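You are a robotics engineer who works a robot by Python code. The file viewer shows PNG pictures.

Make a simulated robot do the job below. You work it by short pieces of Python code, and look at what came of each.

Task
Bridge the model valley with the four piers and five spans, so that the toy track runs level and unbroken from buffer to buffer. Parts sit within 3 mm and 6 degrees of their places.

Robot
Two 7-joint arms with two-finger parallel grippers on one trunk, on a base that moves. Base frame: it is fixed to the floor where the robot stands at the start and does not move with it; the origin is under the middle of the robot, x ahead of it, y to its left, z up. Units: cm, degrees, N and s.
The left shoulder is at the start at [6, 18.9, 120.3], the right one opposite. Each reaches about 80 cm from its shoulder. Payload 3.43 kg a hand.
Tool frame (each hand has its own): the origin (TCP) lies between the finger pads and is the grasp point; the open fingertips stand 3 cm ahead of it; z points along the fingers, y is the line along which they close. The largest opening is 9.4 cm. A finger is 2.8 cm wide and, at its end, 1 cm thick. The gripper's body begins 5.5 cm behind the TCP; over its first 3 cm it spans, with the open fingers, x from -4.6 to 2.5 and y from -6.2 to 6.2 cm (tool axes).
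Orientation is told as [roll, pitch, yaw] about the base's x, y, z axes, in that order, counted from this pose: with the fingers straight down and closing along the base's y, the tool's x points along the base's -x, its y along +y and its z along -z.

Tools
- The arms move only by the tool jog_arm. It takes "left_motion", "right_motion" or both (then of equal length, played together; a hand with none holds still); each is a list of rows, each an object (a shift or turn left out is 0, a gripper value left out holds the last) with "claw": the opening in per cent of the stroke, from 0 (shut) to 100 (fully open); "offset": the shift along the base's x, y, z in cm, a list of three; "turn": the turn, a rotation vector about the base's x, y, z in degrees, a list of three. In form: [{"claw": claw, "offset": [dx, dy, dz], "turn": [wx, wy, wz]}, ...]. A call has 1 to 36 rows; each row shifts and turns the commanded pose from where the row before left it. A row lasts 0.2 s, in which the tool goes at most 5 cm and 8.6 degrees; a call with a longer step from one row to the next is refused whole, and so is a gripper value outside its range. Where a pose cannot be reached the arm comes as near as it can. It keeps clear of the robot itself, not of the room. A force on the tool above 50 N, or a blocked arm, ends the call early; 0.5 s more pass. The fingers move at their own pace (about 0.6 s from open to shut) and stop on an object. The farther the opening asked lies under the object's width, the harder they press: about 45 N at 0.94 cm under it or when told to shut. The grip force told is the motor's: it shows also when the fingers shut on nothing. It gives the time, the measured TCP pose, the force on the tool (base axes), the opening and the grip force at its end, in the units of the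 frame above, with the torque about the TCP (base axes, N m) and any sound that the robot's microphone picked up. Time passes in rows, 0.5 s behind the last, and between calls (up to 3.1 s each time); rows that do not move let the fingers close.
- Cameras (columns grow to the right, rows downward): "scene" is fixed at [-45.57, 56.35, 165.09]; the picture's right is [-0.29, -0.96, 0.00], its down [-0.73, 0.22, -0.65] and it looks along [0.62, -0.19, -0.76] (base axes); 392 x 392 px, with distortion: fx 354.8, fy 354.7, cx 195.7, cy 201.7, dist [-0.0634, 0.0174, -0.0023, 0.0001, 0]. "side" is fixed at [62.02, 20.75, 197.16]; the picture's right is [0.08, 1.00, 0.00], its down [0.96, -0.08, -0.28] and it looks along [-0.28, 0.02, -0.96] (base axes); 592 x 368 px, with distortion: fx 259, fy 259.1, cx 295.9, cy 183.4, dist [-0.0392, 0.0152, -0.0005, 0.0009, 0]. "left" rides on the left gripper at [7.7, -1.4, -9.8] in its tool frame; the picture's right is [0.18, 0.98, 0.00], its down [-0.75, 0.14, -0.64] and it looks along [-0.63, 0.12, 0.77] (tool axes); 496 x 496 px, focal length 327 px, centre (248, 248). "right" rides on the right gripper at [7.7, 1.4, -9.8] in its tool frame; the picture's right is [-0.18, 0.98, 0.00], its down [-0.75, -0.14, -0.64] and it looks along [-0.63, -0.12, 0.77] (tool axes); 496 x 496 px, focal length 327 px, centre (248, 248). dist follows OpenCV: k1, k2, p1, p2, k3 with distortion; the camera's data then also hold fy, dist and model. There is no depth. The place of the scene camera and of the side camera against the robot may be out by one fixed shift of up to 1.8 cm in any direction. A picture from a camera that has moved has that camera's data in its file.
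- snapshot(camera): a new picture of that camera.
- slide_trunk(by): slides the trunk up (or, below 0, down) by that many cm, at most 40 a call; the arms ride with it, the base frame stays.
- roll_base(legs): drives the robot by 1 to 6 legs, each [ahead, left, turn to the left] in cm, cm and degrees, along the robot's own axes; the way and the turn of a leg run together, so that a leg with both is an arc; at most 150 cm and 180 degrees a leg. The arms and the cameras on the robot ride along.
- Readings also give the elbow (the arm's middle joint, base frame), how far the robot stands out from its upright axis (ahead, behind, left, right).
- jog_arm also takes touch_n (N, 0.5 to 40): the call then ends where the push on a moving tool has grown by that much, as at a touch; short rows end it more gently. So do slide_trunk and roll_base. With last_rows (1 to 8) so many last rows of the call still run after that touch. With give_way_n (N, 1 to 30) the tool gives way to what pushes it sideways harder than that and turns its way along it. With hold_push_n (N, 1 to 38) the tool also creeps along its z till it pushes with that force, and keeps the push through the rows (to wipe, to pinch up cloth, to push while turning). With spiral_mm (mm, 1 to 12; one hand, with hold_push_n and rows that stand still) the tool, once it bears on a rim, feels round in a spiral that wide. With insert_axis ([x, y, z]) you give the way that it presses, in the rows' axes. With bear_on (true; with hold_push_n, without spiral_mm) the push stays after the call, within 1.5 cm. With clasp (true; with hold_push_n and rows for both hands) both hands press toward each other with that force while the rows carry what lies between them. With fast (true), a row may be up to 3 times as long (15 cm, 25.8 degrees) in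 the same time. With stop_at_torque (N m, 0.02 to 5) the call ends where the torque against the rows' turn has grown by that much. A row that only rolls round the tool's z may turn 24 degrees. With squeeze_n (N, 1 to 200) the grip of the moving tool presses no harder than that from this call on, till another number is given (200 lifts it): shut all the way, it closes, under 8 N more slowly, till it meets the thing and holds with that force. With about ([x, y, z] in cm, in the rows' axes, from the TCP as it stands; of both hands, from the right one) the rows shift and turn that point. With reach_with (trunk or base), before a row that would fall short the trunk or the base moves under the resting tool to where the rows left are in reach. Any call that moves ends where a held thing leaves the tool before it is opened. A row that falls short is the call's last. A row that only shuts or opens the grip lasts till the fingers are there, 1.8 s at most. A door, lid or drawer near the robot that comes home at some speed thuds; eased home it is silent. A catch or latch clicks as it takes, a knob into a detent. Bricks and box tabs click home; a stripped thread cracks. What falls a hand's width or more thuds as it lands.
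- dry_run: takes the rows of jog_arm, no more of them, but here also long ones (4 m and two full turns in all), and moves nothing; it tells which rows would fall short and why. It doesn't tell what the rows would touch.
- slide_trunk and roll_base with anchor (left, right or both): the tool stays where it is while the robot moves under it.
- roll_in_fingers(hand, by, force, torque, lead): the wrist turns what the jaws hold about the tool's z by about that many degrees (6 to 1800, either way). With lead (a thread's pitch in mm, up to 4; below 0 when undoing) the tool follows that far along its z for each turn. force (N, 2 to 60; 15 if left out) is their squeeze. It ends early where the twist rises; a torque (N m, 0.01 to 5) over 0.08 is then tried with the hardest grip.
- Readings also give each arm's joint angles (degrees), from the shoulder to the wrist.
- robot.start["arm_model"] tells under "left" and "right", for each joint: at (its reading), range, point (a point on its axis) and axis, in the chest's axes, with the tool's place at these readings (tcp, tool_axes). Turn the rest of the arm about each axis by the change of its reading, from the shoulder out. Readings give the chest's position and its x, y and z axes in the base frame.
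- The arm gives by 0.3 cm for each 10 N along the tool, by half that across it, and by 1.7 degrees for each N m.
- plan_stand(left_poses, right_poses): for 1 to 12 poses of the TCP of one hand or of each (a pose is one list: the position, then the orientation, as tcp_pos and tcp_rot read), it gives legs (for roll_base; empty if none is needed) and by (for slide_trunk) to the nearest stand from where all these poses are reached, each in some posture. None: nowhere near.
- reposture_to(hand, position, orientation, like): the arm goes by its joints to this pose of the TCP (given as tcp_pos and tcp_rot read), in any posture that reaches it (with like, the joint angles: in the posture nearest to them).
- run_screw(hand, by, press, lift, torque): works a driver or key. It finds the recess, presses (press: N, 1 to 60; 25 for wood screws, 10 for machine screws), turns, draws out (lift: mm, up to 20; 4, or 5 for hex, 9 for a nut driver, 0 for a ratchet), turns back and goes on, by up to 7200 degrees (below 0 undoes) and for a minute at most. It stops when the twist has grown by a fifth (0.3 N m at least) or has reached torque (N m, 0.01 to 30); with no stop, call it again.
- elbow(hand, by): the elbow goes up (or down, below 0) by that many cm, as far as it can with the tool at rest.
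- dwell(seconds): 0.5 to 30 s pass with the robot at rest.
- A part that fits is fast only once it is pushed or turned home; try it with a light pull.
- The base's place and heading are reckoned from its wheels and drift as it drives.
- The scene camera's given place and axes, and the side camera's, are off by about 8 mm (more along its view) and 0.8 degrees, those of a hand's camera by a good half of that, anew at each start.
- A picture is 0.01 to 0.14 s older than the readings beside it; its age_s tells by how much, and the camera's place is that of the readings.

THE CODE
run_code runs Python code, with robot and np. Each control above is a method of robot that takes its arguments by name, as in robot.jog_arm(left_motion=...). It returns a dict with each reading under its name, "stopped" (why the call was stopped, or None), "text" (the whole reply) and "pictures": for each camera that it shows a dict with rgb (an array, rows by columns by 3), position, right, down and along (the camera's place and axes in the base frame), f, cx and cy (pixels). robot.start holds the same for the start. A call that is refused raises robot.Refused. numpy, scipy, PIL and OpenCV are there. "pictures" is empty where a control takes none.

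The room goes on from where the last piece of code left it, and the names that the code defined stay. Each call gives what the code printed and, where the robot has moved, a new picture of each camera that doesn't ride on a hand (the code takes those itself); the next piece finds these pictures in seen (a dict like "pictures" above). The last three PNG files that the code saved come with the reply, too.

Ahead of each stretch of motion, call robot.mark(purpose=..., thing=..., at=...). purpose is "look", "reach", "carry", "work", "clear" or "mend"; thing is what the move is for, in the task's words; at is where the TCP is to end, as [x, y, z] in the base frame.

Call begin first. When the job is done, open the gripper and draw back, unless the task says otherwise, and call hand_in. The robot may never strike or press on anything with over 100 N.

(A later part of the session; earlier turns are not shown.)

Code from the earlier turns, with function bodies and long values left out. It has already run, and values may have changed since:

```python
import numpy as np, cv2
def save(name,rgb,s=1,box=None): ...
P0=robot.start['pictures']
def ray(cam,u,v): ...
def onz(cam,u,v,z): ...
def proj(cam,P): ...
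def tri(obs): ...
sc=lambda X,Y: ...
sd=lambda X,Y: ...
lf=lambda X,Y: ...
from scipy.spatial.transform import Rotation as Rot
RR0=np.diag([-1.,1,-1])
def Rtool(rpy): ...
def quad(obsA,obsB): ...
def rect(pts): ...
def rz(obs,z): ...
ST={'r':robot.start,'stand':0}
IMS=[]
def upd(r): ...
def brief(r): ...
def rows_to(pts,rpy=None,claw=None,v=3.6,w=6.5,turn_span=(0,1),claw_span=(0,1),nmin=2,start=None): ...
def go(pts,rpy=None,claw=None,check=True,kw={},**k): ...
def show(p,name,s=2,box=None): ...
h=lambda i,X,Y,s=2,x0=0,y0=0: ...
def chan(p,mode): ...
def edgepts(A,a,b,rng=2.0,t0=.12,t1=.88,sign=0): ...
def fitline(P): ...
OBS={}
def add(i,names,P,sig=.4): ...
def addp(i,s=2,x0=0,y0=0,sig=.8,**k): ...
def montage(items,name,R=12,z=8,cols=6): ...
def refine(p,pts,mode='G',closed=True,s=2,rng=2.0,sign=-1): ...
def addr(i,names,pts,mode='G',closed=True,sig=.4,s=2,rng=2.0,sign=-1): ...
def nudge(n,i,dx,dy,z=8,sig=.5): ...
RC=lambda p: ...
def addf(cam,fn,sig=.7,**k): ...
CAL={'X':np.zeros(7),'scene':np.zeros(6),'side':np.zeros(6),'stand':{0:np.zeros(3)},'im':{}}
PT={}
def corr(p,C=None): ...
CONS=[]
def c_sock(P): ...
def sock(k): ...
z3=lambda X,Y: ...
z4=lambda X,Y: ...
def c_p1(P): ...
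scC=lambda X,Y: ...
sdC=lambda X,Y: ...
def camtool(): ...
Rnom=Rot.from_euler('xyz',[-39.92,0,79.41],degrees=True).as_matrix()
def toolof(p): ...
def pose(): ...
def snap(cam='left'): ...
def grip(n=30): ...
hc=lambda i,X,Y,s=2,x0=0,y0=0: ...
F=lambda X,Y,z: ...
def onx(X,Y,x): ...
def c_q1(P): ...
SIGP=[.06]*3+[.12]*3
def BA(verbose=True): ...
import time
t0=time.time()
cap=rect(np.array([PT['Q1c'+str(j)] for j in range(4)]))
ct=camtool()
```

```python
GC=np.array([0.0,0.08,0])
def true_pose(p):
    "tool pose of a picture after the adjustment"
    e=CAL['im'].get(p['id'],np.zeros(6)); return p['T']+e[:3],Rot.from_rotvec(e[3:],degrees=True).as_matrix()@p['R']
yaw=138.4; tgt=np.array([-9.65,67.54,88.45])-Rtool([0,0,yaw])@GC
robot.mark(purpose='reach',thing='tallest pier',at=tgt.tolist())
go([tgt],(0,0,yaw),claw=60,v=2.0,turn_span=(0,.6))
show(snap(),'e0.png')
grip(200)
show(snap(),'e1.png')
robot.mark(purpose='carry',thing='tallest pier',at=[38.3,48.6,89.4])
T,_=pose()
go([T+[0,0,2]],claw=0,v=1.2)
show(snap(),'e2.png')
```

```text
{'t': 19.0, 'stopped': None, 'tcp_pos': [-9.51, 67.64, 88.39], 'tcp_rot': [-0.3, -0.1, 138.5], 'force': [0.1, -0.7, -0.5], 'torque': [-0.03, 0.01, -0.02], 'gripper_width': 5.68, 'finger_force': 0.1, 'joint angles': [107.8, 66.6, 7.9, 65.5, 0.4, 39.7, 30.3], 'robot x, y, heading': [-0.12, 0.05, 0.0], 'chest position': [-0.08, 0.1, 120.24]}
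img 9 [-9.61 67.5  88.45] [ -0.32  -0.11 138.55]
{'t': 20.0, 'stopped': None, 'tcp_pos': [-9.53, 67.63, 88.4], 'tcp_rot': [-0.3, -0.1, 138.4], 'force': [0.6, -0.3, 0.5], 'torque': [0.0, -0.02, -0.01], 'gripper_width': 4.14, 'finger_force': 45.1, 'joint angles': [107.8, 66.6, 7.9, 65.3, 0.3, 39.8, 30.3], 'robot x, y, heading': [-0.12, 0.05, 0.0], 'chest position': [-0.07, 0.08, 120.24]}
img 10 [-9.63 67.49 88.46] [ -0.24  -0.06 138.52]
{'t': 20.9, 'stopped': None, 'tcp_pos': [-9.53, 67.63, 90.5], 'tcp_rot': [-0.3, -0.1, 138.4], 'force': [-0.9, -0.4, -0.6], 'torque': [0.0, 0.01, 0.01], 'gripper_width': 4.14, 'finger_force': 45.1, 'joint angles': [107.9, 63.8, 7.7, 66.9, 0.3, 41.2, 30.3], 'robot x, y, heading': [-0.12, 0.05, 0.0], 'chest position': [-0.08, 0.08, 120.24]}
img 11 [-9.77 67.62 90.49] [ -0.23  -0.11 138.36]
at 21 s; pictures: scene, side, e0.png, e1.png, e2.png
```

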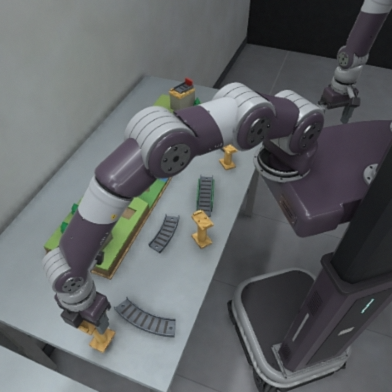

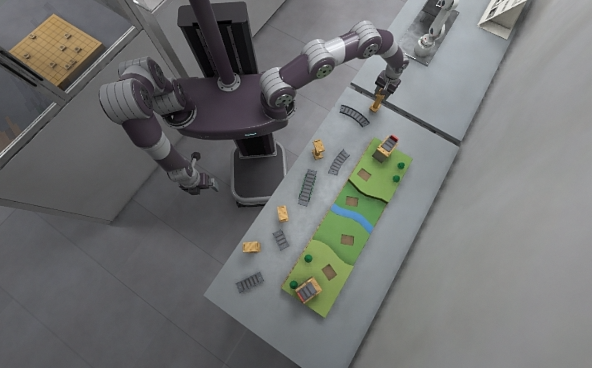

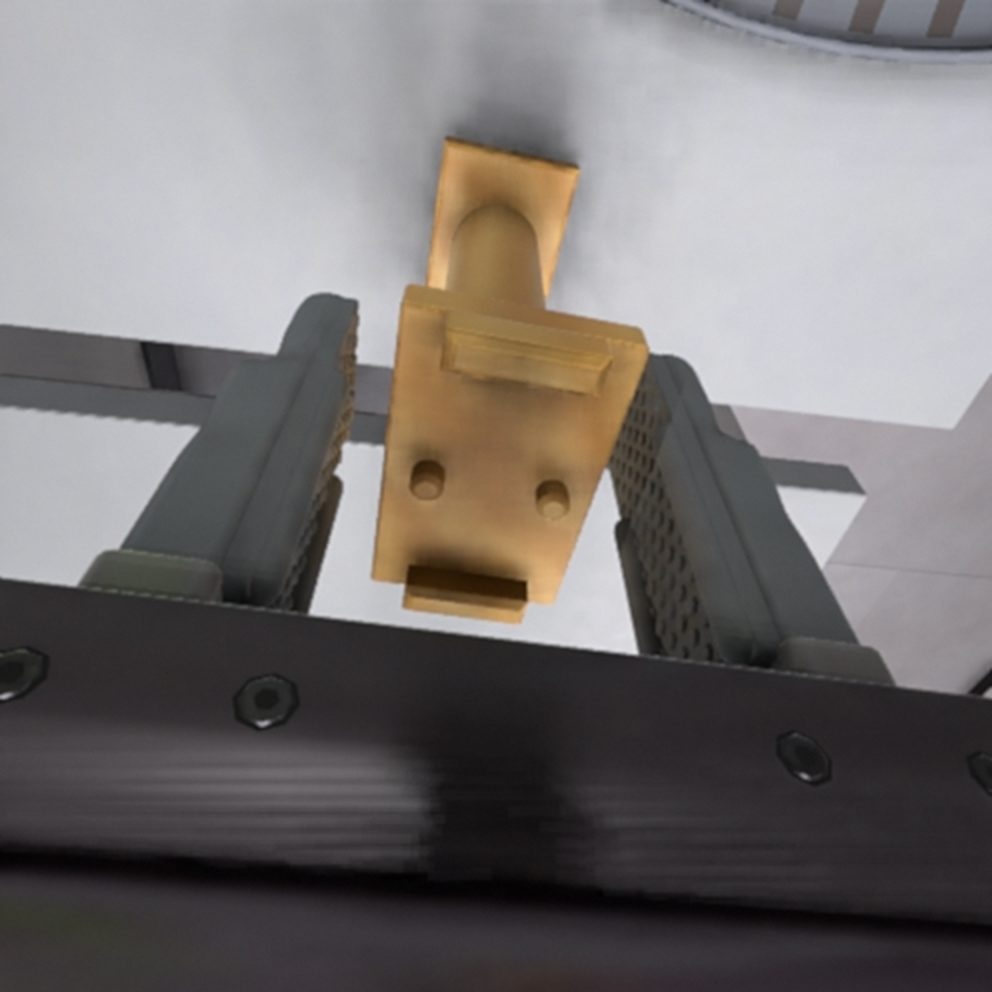

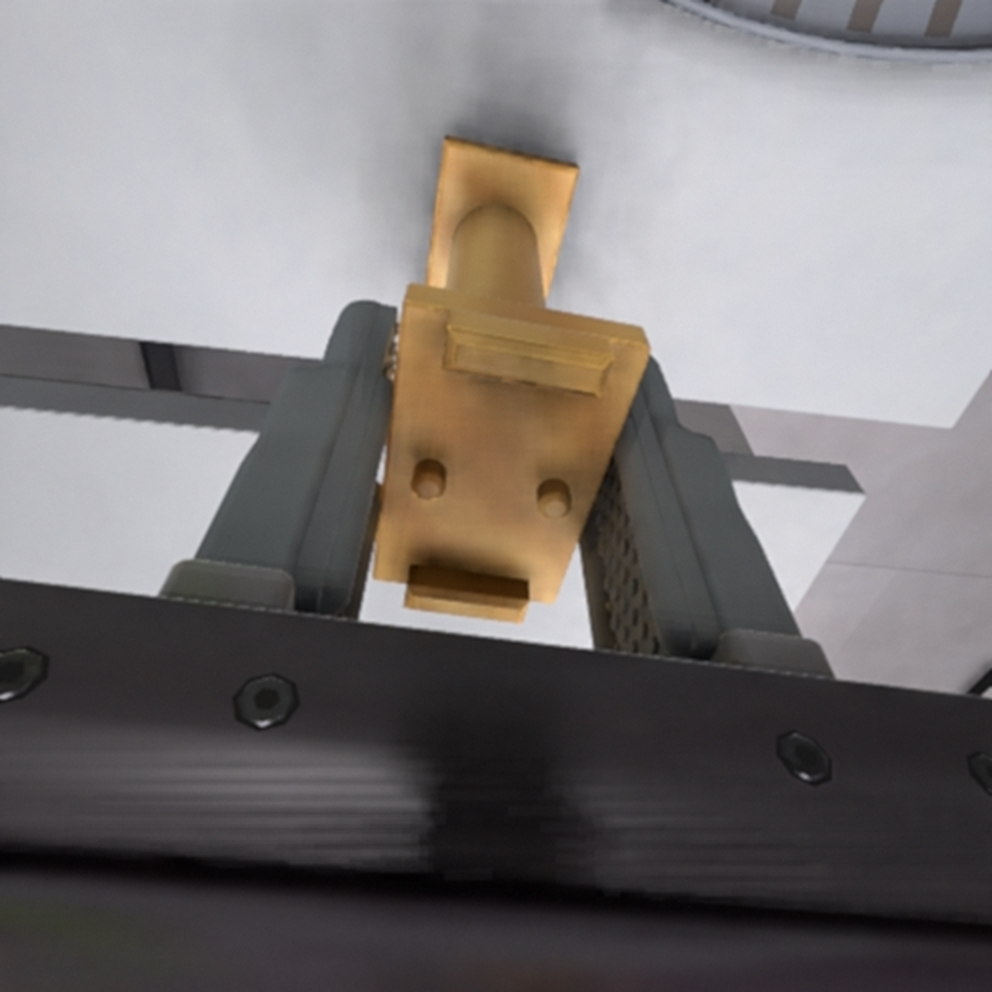

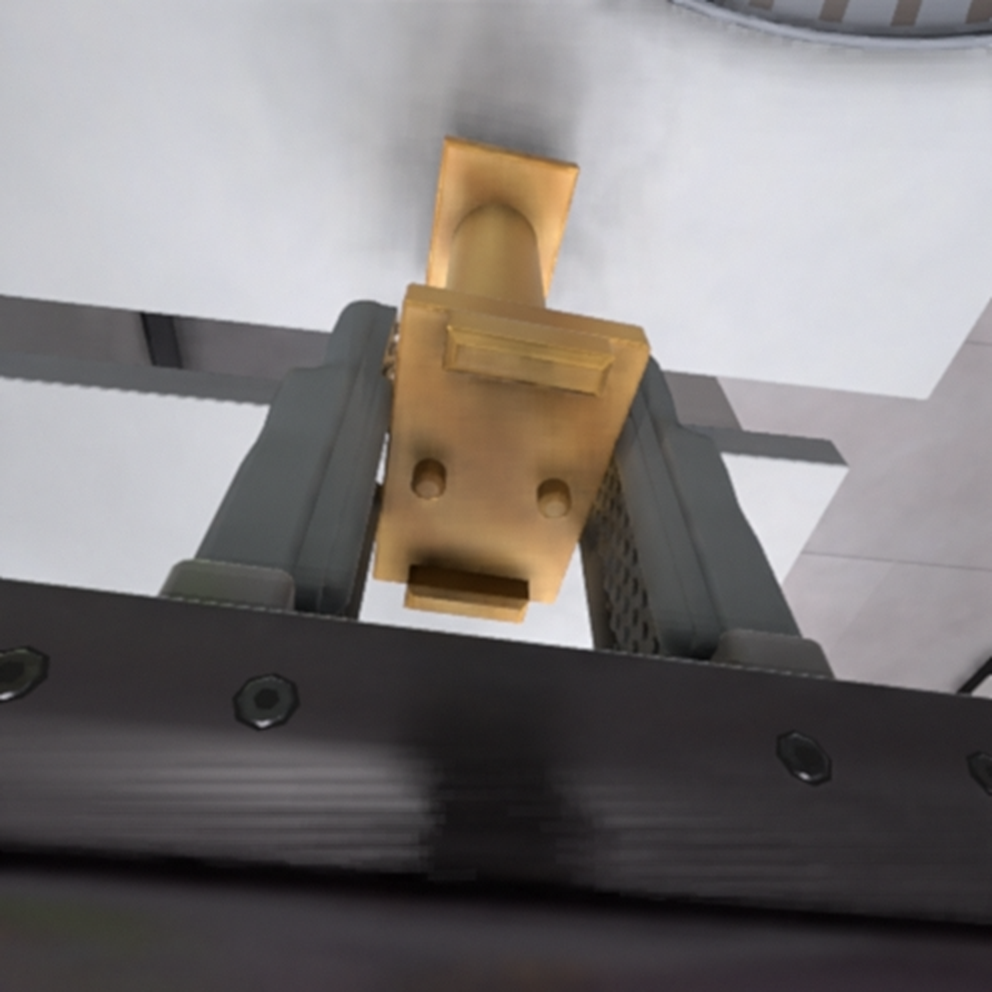

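```python
T,_=pose()
go([T+[0.8,-0.8,2],(-3,61.5,95),(13,51.5,95.5),(30,48.6,95.5),(38.3,48.6,94)],(0,0,74.6),claw=0,turn_span=(.0,.95))
show(snap(),'c1.png'); show(IMS[-1],'c1z.png',8,(190,30,320,170))
```

```text
{'t': 26.0, 'stopped': None, 'tcp_pos': [38.62, 48.75, 93.92], 'tcp_rot': [0.2, -0.1, 74.7], 'force': [-1.4, -0.1, -0.8], 'torque': [0.03, -0.03, 0.01], 'gripper_width': 4.14, 'finger_force': 45.2, 'joint angles': [42.3, 45.2, 16.8, 86.6, -0.4, 31.3, 32.8], 'robot x, y, heading': [-0.12, 0.05, 0.0], 'chest position': [0.22, 0.17, 120.14]}
img 12 [38.6  48.63 94.08] [ 0.22 -0.12 74.71]
at 26 s; pictures: scene, side, c1.png, c1z.png
```

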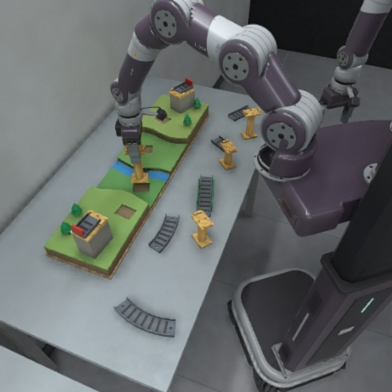

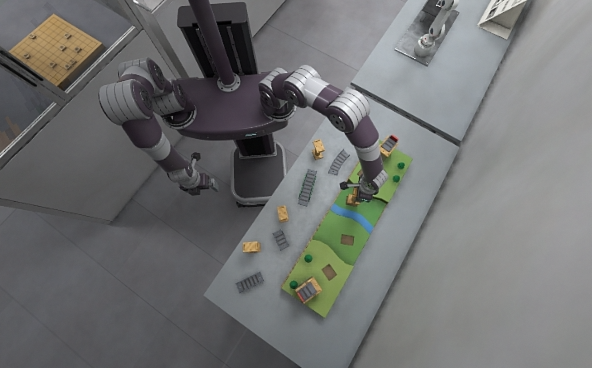

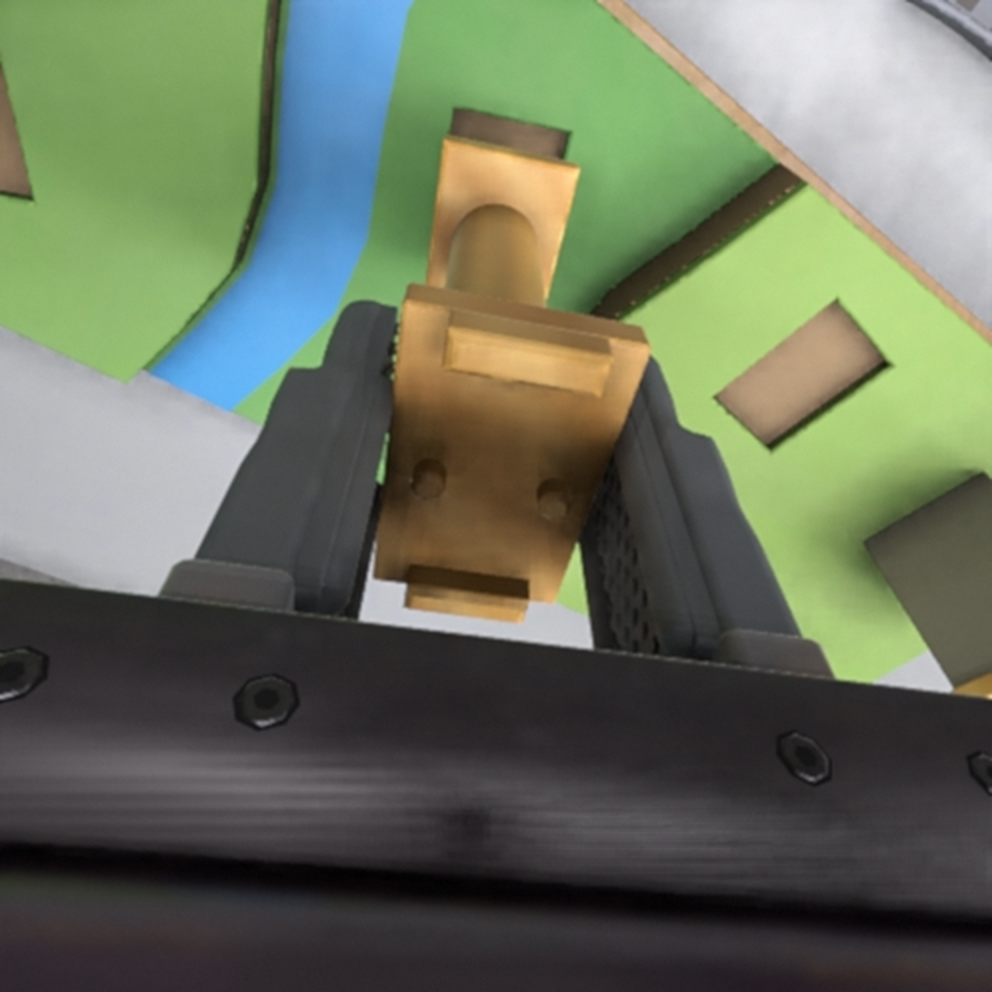

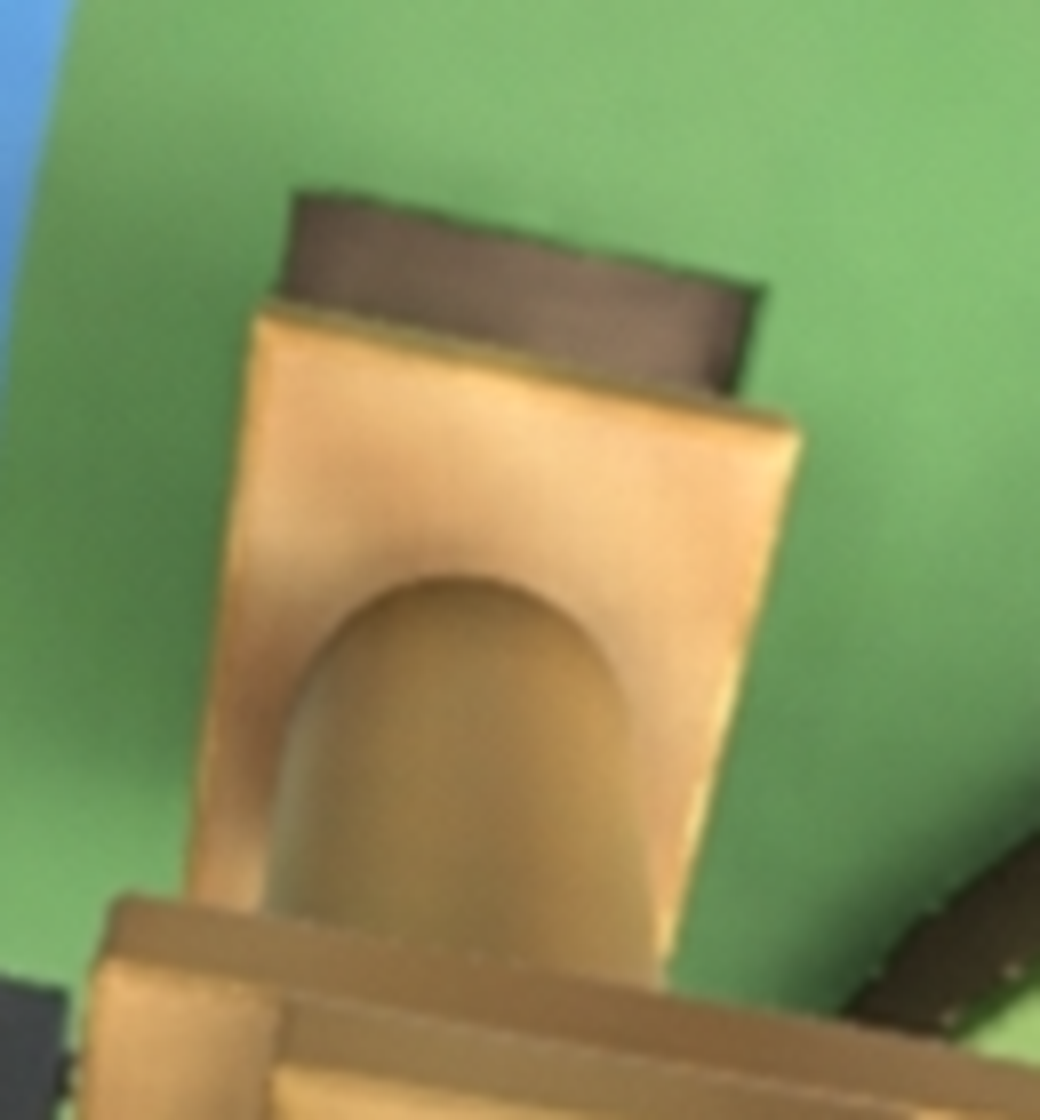

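```python
addp(12,8,190,30,.35,B3=(293,188),B0=(770,286))
addr(12,'A3 A0 A1 A2',[(837,298),(893,365),(772,450),(713,398)])
addp(12,C1=(34,201),rv3=(233,411),sig=.7)
addp(9,Q1c3=(402,301),Q1c0=(649,346),Q1c1=(554,604),Q1c2=(372,578),Q1b3=(445,140),Q1b0=(580,169),sig=.5)
SD=BA()
p=IMS[9];T9,R9=true_pose(p)
for n in 'Q1c3 Q1c0 Q1b3 Q1b0'.split(): print(n,R9.T@(PT[n]-T9))
zf=np.mean([(R9.T@(PT[n]-T9))[2] for n in('Q1b3','Q1b0')]);print(zf)
ct=camtool()
Z=lambda X,Y,z,s=8,x0=190,y0=30:onz(ct,x0+(X+.5)/s-.5,y0+(Y+.5)/s-.5,z)
fl,fr,fl2,fr2=Z(254,313,zf),Z(805,430,zf),Z(184,897,zf),Z(667,980,zf);print(fl,fr,fl2,fr2)
T,R=true_pose(IMS[12])
for n in('B3','B0','B2','B1'): print(n,R.T@(PT[n]-T))
print(T,sock('B'),sock('A'))
montage([(n,i,u,v) for (n,i),(u,v,s) in sorted(OBS.items(),key=str) if i in(9,12)],'m2.png')
```

```text
cost 166.1 dof 300
X [ 0.06  0.56  0.47  0.21  0.2  -0.25  0.05] +- [0.05 0.04 0.04 0.1  0.1  0.08 0.14] X tool [-0.71  0.19 -0.  ] stand {0: array([0., 0., 0.])}
scene rms 0.54  [('P1b3', [-1.6, -0.8])]
8 rms 0.28 [ 0.01 -0.04 -0.01  0.05  0.05  0.03] []
12 rms 0.31 [-0.02 -0.03 -0.   -0.04  0.09  0.04] []
9 rms 0.3 [-0.02  0.06  0.03 -0.   -0.04 -0.03] []
Q1c3 [ 2.95 -1.83 -0.76]
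Q1c0 [ 2.97  1.91 -0.78]
Q1b3 [ 2.68 -1.88 11.08]
Q1b0 [ 2.69  2.09 11.06]
11.069409875426704
[ 2.72 -1.94 11.07] [ 2.72  2.12 11.07] [-1.61 -1.91 11.07] [-1.55  2.13 11.07]
B3 [ 2.79 -1.9  15.77]
B0 [ 2.81  2.28 15.8 ]
B2 [-2.73 -1.89 15.78]
B1 [-2.72  2.28 15.8 ]
[38.58 48.59 94.08] (array([38.32, 48.64, 78.29]), np.float64(5.52), np.float64(74.8), np.float64(4.17), np.float64(-15.1)) (array([26.8 , 55.5 , 81.01]), np.float64(5.53), np.float64(44.3), np.float64(4.16), np.float64(-45.7))
at 26 s; pictures: m2.png
```

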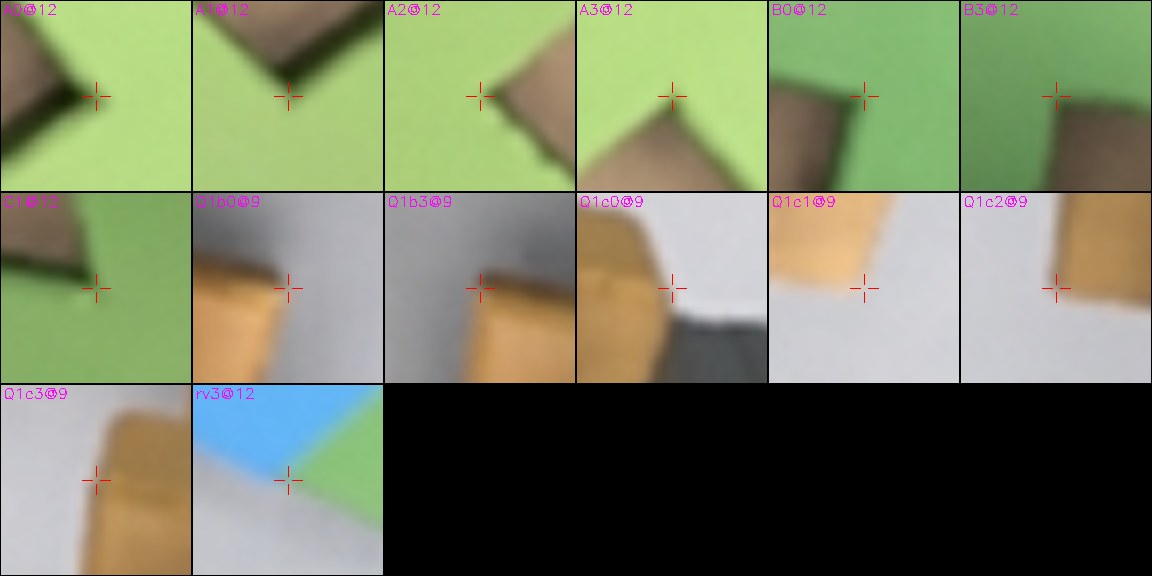

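```python
foot=np.array([0.02,0.10,11.07]);yaw=74.8
tgt=np.array([38.32,48.64,78.29+.9])-Rtool([0,0,yaw])@foot
go([tgt+[0,0,1.5],tgt],(0,0,yaw),claw=0,v=1.3,turn_span=(0,.6))
print(tgt);show(snap(),'c1.png'); show(IMS[-1],'c1z.png',12,(205,55,305,145))
```

```text
{'t': 27.2, 'stopped': None, 'tcp_pos': [38.5, 48.68, 90.1], 'tcp_rot': [-0.3, 0.1, 74.9], 'force': [0.1, -0.1, -0.9], 'torque': [0.02, 0.02, 0.03], 'gripper_width': 4.14, 'finger_force': 45.6, 'joint angles': [42.7, 49.9, 18.4, 84.3, 0.5, 27.2, 31.6], 'robot x, y, heading': [-0.12, 0.05, 0.0], 'chest position': [0.22, 0.18, 120.14]}
[38.42 48.63 90.26]
img 13 [38.3  48.6  90.17] [-0.22 -0.07 74.76]
at 27 s; pictures: scene, side, c1.png, c1z.png
```

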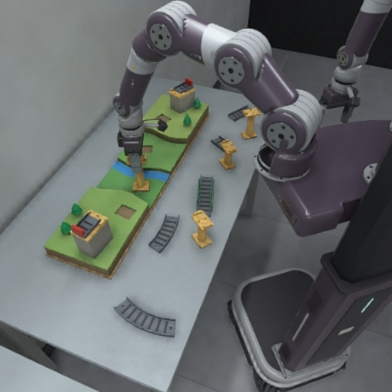

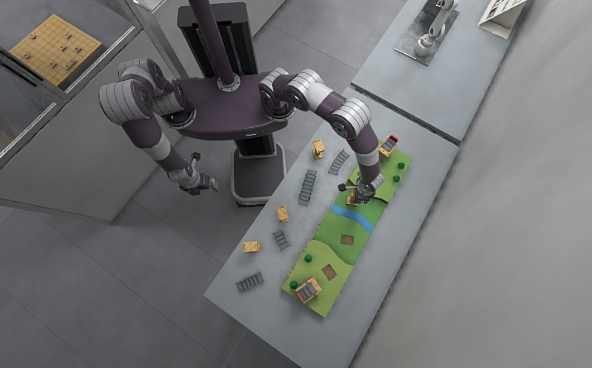

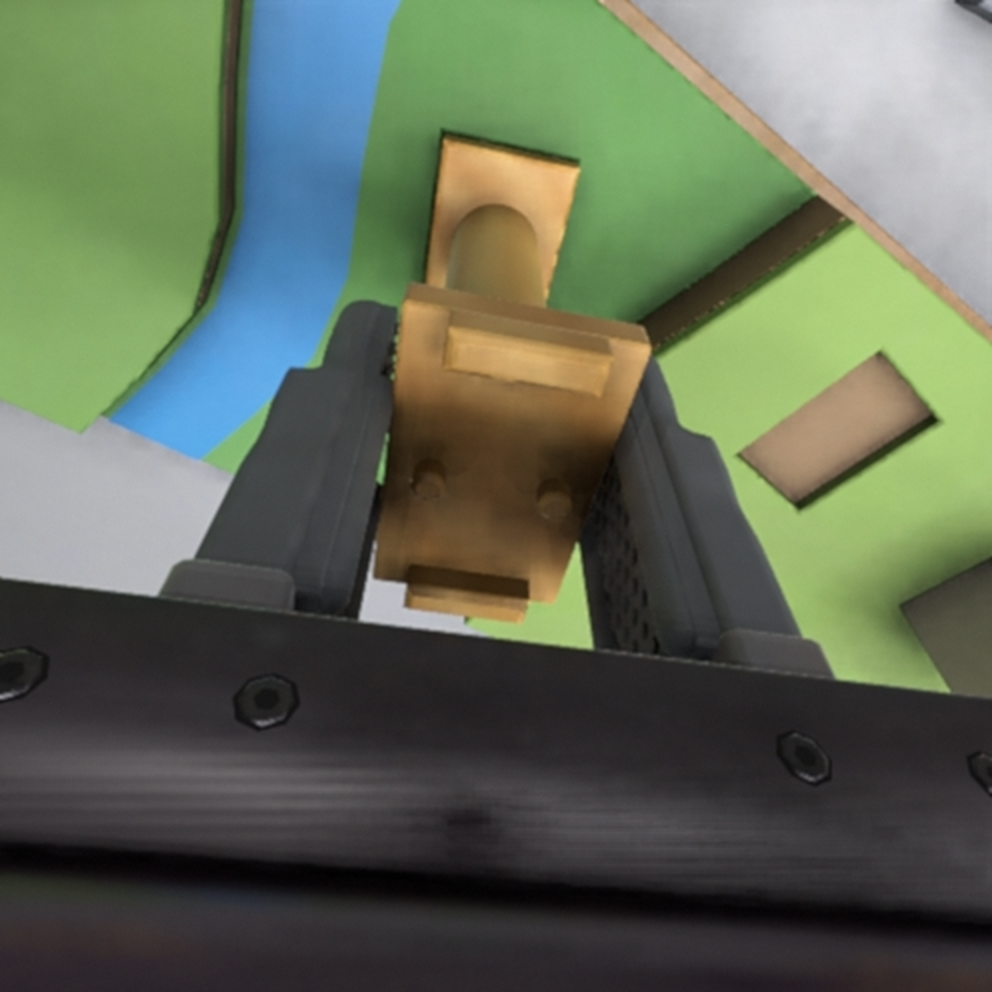

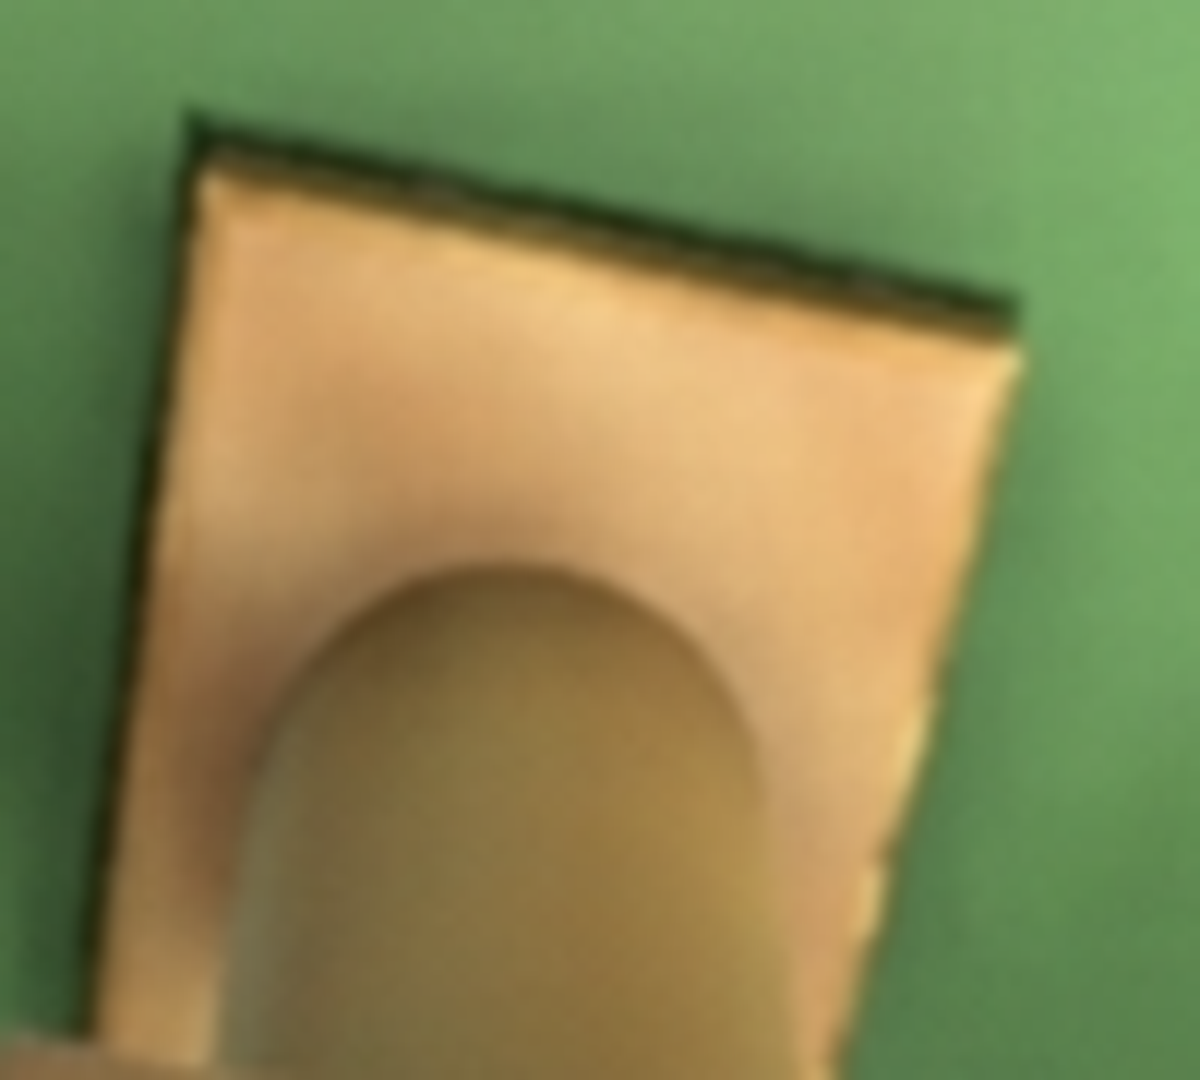

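```python
addp(13,12,205,55,.3,B3=(186,106),B0=(1026,297))
addr(13,'A3 A0 A1 A2',[(882,350),(944,421),(800,511),(736,455)])
addp(13,rv3=(199,459),sig=.7)
SD=BA()
T,R=true_pose(IMS[13]);ct=camtool()
for n in('B3','B0','B2','B1'): print(n,R.T@(PT[n]-T))
print(Z(199,171,zf,12,205,55),Z(1028,350,zf,12,205,55),Z(95,1035,zf,12,205,55),Z(848,1070,zf,12,205,55))
print(T,Rot.from_matrix(R@RR0.T).as_euler('xyz',degrees=True),T+R@foot,sock('B'))
```

```text
cost 179.7 dof 314
X [ 0.05  0.55  0.46  0.19  0.2  -0.24  0.04] +- [0.05 0.04 0.04 0.1  0.1  0.08 0.14] X tool [-0.7   0.18 -0.  ] stand {0: array([0., 0., 0.])}
scene rms 0.54  [('P1b3', [-1.6, -0.8])]
12 rms 0.34 [-0.03 -0.04 -0.01 -0.07  0.08  0.01] []
9 rms 0.3 [-0.02  0.05  0.03 -0.01 -0.04 -0.03] []
13 rms 0.26 [0.02 0.02 0.01 0.07 0.04 0.05] []
B3 [ 2.79 -2.05 11.85]
B0 [ 2.78  2.15 11.84]
B2 [-2.73 -2.06 11.87]
B1 [-2.74  2.12 11.85]
[ 2.71 -1.95 11.07] [ 2.7   2.12 11.07] [-1.56 -1.93 11.07] [-0.97  2.13 11.07]
[38.32 48.61 90.19] [-0.17 -0.13 74.81] [38.26 48.64 79.11] (array([38.32, 48.61, 78.33]), np.float64(5.52), np.float64(74.6), np.float64(4.19), np.float64(-15.4))
at 27 s; pictures: none, as the robot has not moved
```

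```python
def lower(dxy,dz,n=None,touch=4,step=.12,claw=0,turn=(0,0,0)):
    n=n or int(np.ceil(dz/step));rows=[]
    for k in range(n):
        f=.5 if k<2 else 0
        rows.append({'offset':[float(dxy[0]*f),float(dxy[1]*f),-dz/n],'turn':[float(a*f) for a in turn],'claw':claw})
    r=upd(robot.jog_arm(left_motion=rows,touch_n=touch));brief(r);return r
d=R@np.array([0.015,-0.045,0])
lower(d[:2],1.4,step=.14)
show(snap(),'c1.png'); show(IMS[-1],'c1z.png',12,(205,55,305,145))
```

```text
{'t': 29.4, 'stopped': "stopped in row 9 (left hand): the force on the tool changed by as much as was asked; the commanded pose now lies on the row's line, as far along as the tool got", 'tcp_pos': [38.43, 48.66, 89.32], 'tcp_rot': [-0.3, 0.0, 74.9], 'force': [0.8, 0.6, 0.9], 'torque': [0.02, -0.02, 0.01], 'gripper_width': 4.14, 'finger_force': 44.8, 'joint angles': [42.7, 51.1, 18.6, 83.5, 0.5, 26.4, 31.6], 'robot x, y, heading': [-0.12, 0.05, 0.0], 'chest position': [0.22, 0.15, 120.14]}
  >> stopped in row 9 (left hand): the force on the tool changed by as much as was asked; the commanded pose now lies on the row's line, as far along as the tool got
img 14 [38.35 48.64 89.37] [-0.25 -0.21 74.77]
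at 29 s; pictures: scene, side, c1.png, c1z.png
```

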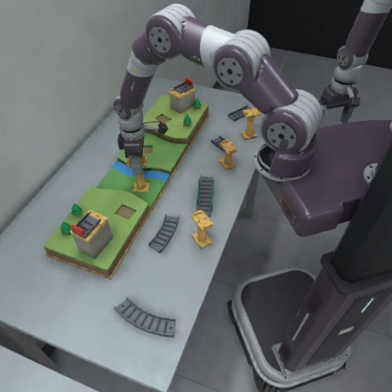

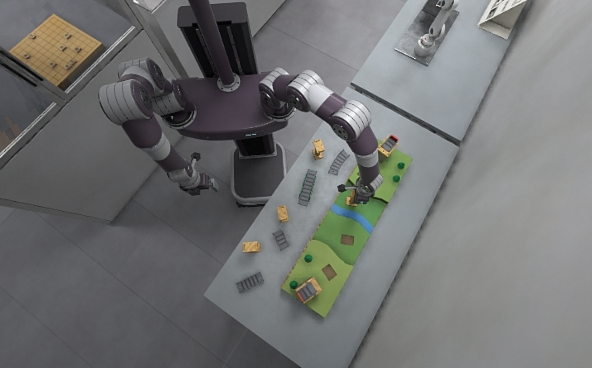

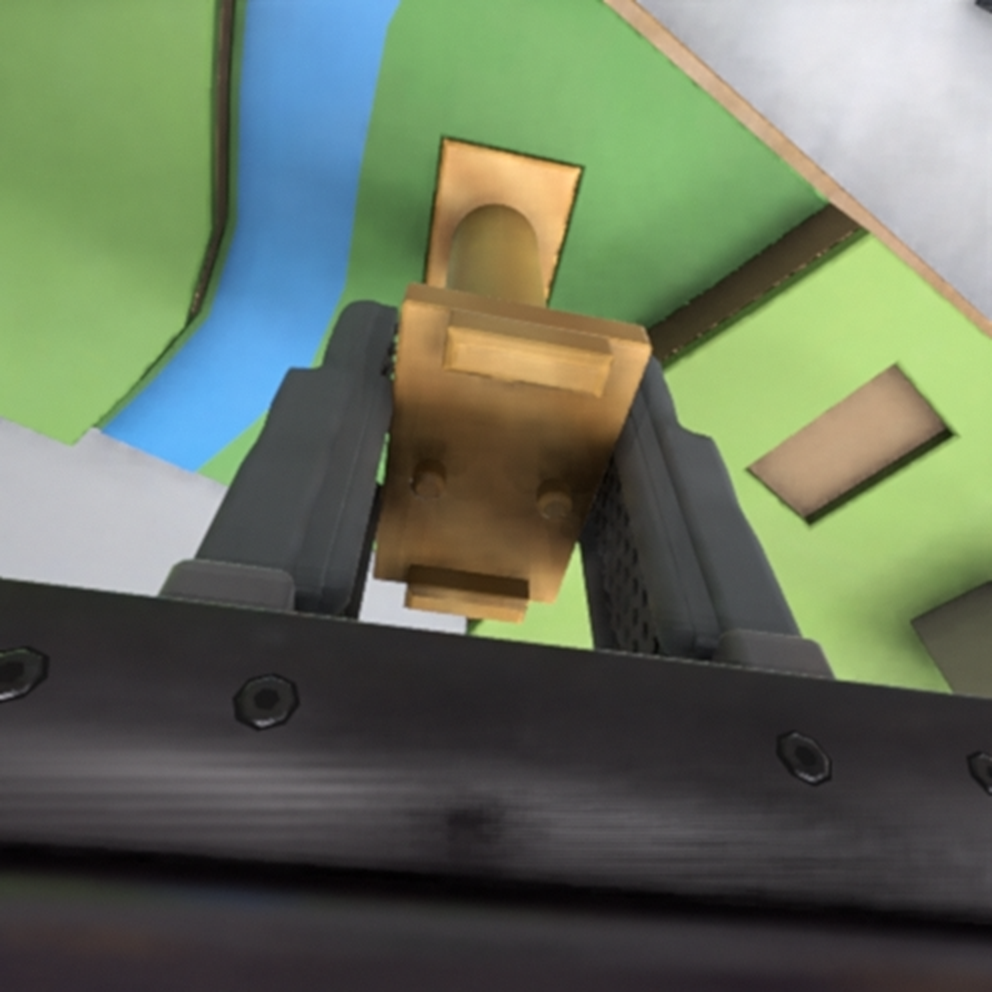

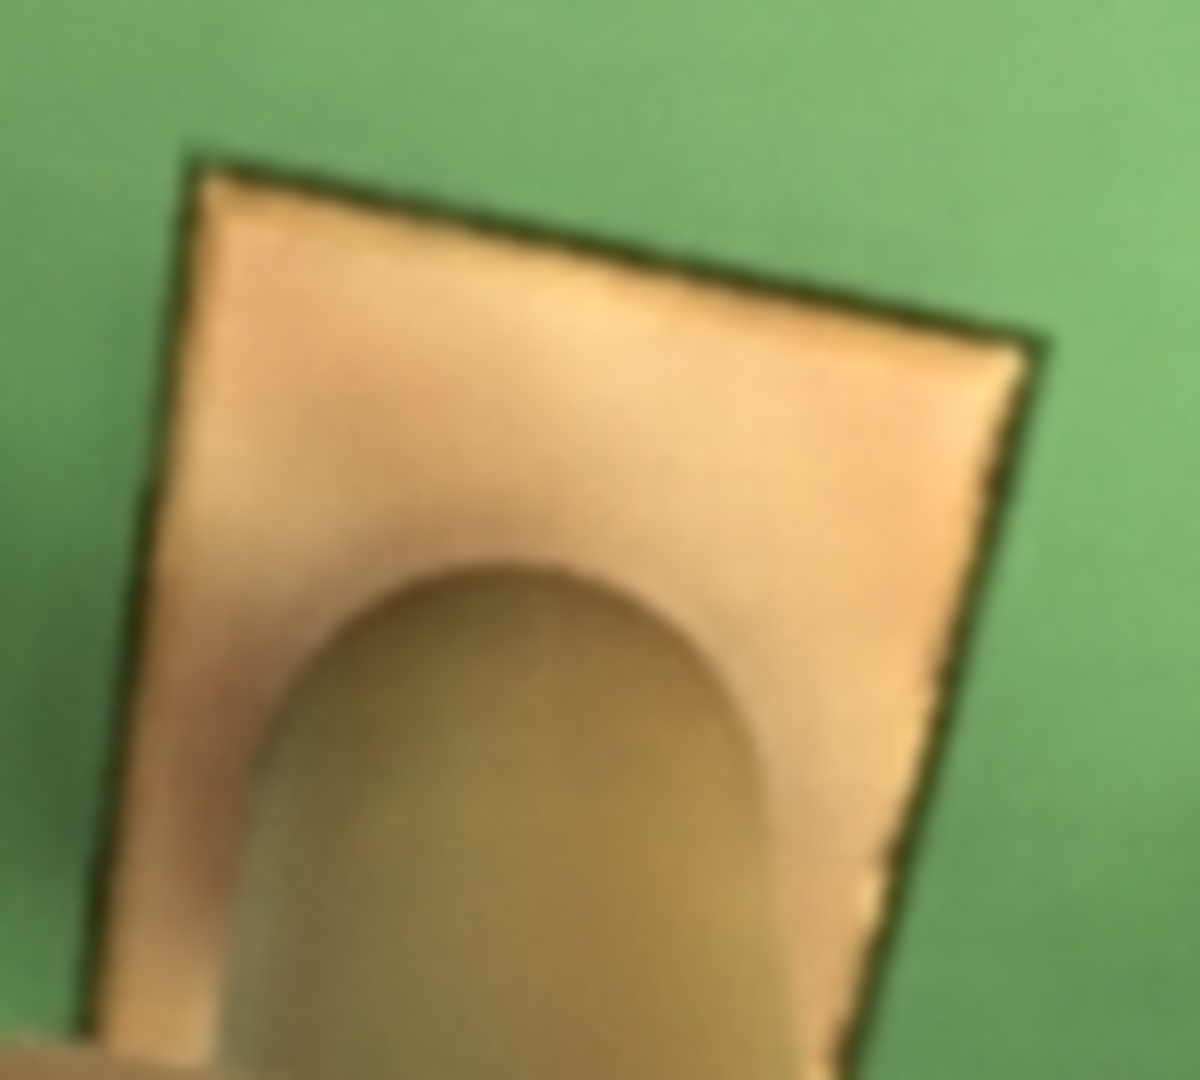

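```python
scC=lambda X,Y:(corr('scene'),)+sc(X,Y)[1:]
s1=lambda X,Y:(corr('side'),228+(X+.5)/8-.5,130+(Y+.5)/8-.5)
print('P2',tri([scC(731,638),sdC(595,379)]),rz([scC(688,616),scC(726,600),scC(775,658),scC(733,676)],86.6),rz([s1(676,85),s1(737,71),s1(776,163),s1(708,180)],86.6))
def release(c=65):
    r=upd(robot.jog_arm(left_motion=[{'claw':c}]));ST['claw']=c;brief(r)
T,rpy=pose()
robot.mark(purpose='clear',thing='tallest pier',at=(T+[0,0,5.5]).tolist())
rows=rows_to([T+[0,0,4],T+[-3,-2,6.5],(22,40,95),(12.9,35.1,92.5)],(0,0,15),turn_span=(.25,1))
print(len(rows),robot.dry_run(left_motion=rows)['text'])
```

```text
P2 (array([12.97, 35.14, 86.78]), [0.02, 0.02]) (array([13.2, 35.1, 86.6]), np.float64(3.24), np.float64(-78.2), np.float64(6.22), np.float64(-165.1)) (array([12.73, 34.96, 86.6 ]), np.float64(3.85), np.float64(99.7), np.float64(6.14), np.float64(13.2))
17 every row is in reach
at 29 s; pictures: scene, side
```

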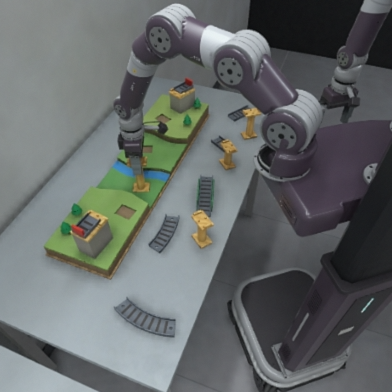

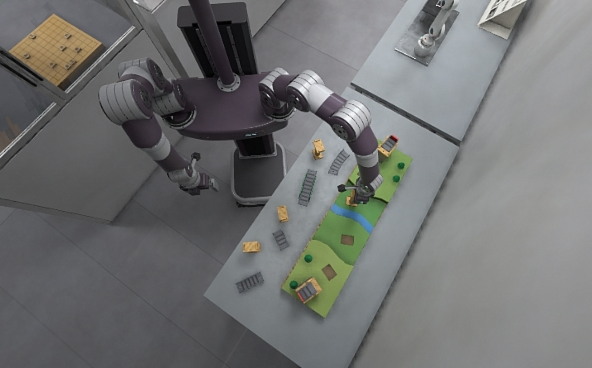

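```python
release(68); show(snap(),'r1.png')
T,rpy=pose()
robot.mark(purpose='reach',thing='second pier',at=[12.9,35.1,85.7])
go([T+[0,0,4.5],T+[-3,-2,7],(22,40,95.5),(12.9,35.1,92.3)],(0,0,14),turn_span=(.3,1))
show(snap(),'d1.png'); show(IMS[-1],'d1z.png',6,(160,30,330,230))
```

```text
{'t': 30.0, 'stopped': None, 'tcp_pos': [38.34, 48.54, 89.35], 'tcp_rot': [-0.3, 0.0, 74.8], 'force': [0.1, -0.5, 0.1], 'torque': [-0.02, -0.01, -0.01], 'gripper_width': 6.35, 'finger_force': 0.1, 'joint angles': [42.6, 51.1, 18.7, 83.5, 0.5, 26.4, 31.7], 'robot x, y, heading': [-0.12, 0.05, 0.0], 'chest position': [0.22, 0.16, 120.14]}
img 15 [38.39 48.4  89.33] [-0.29 -0.11 74.75]
{'t': 34.3, 'stopped': None, 'tcp_pos': [12.95, 35.32, 92.26], 'tcp_rot': [-0.1, 0.1, 14.1], 'force': [0.2, 0.2, -0.4], 'torque': [0.02, 0.01, -0.04], 'gripper_width': 6.35, 'finger_force': 0.1, 'joint angles': [67.0, -6.0, 70.3, 115.4, -21.4, 0.3, -31.5], 'robot x, y, heading': [-0.12, 0.05, 0.0], 'chest position': [0.21, 0.02, 120.34]}
img 16 [12.88 35.15 92.34] [ 0.01  0.21 14.19]
at 34 s; pictures: scene, side, r1.png, d1.png, d1z.png
```

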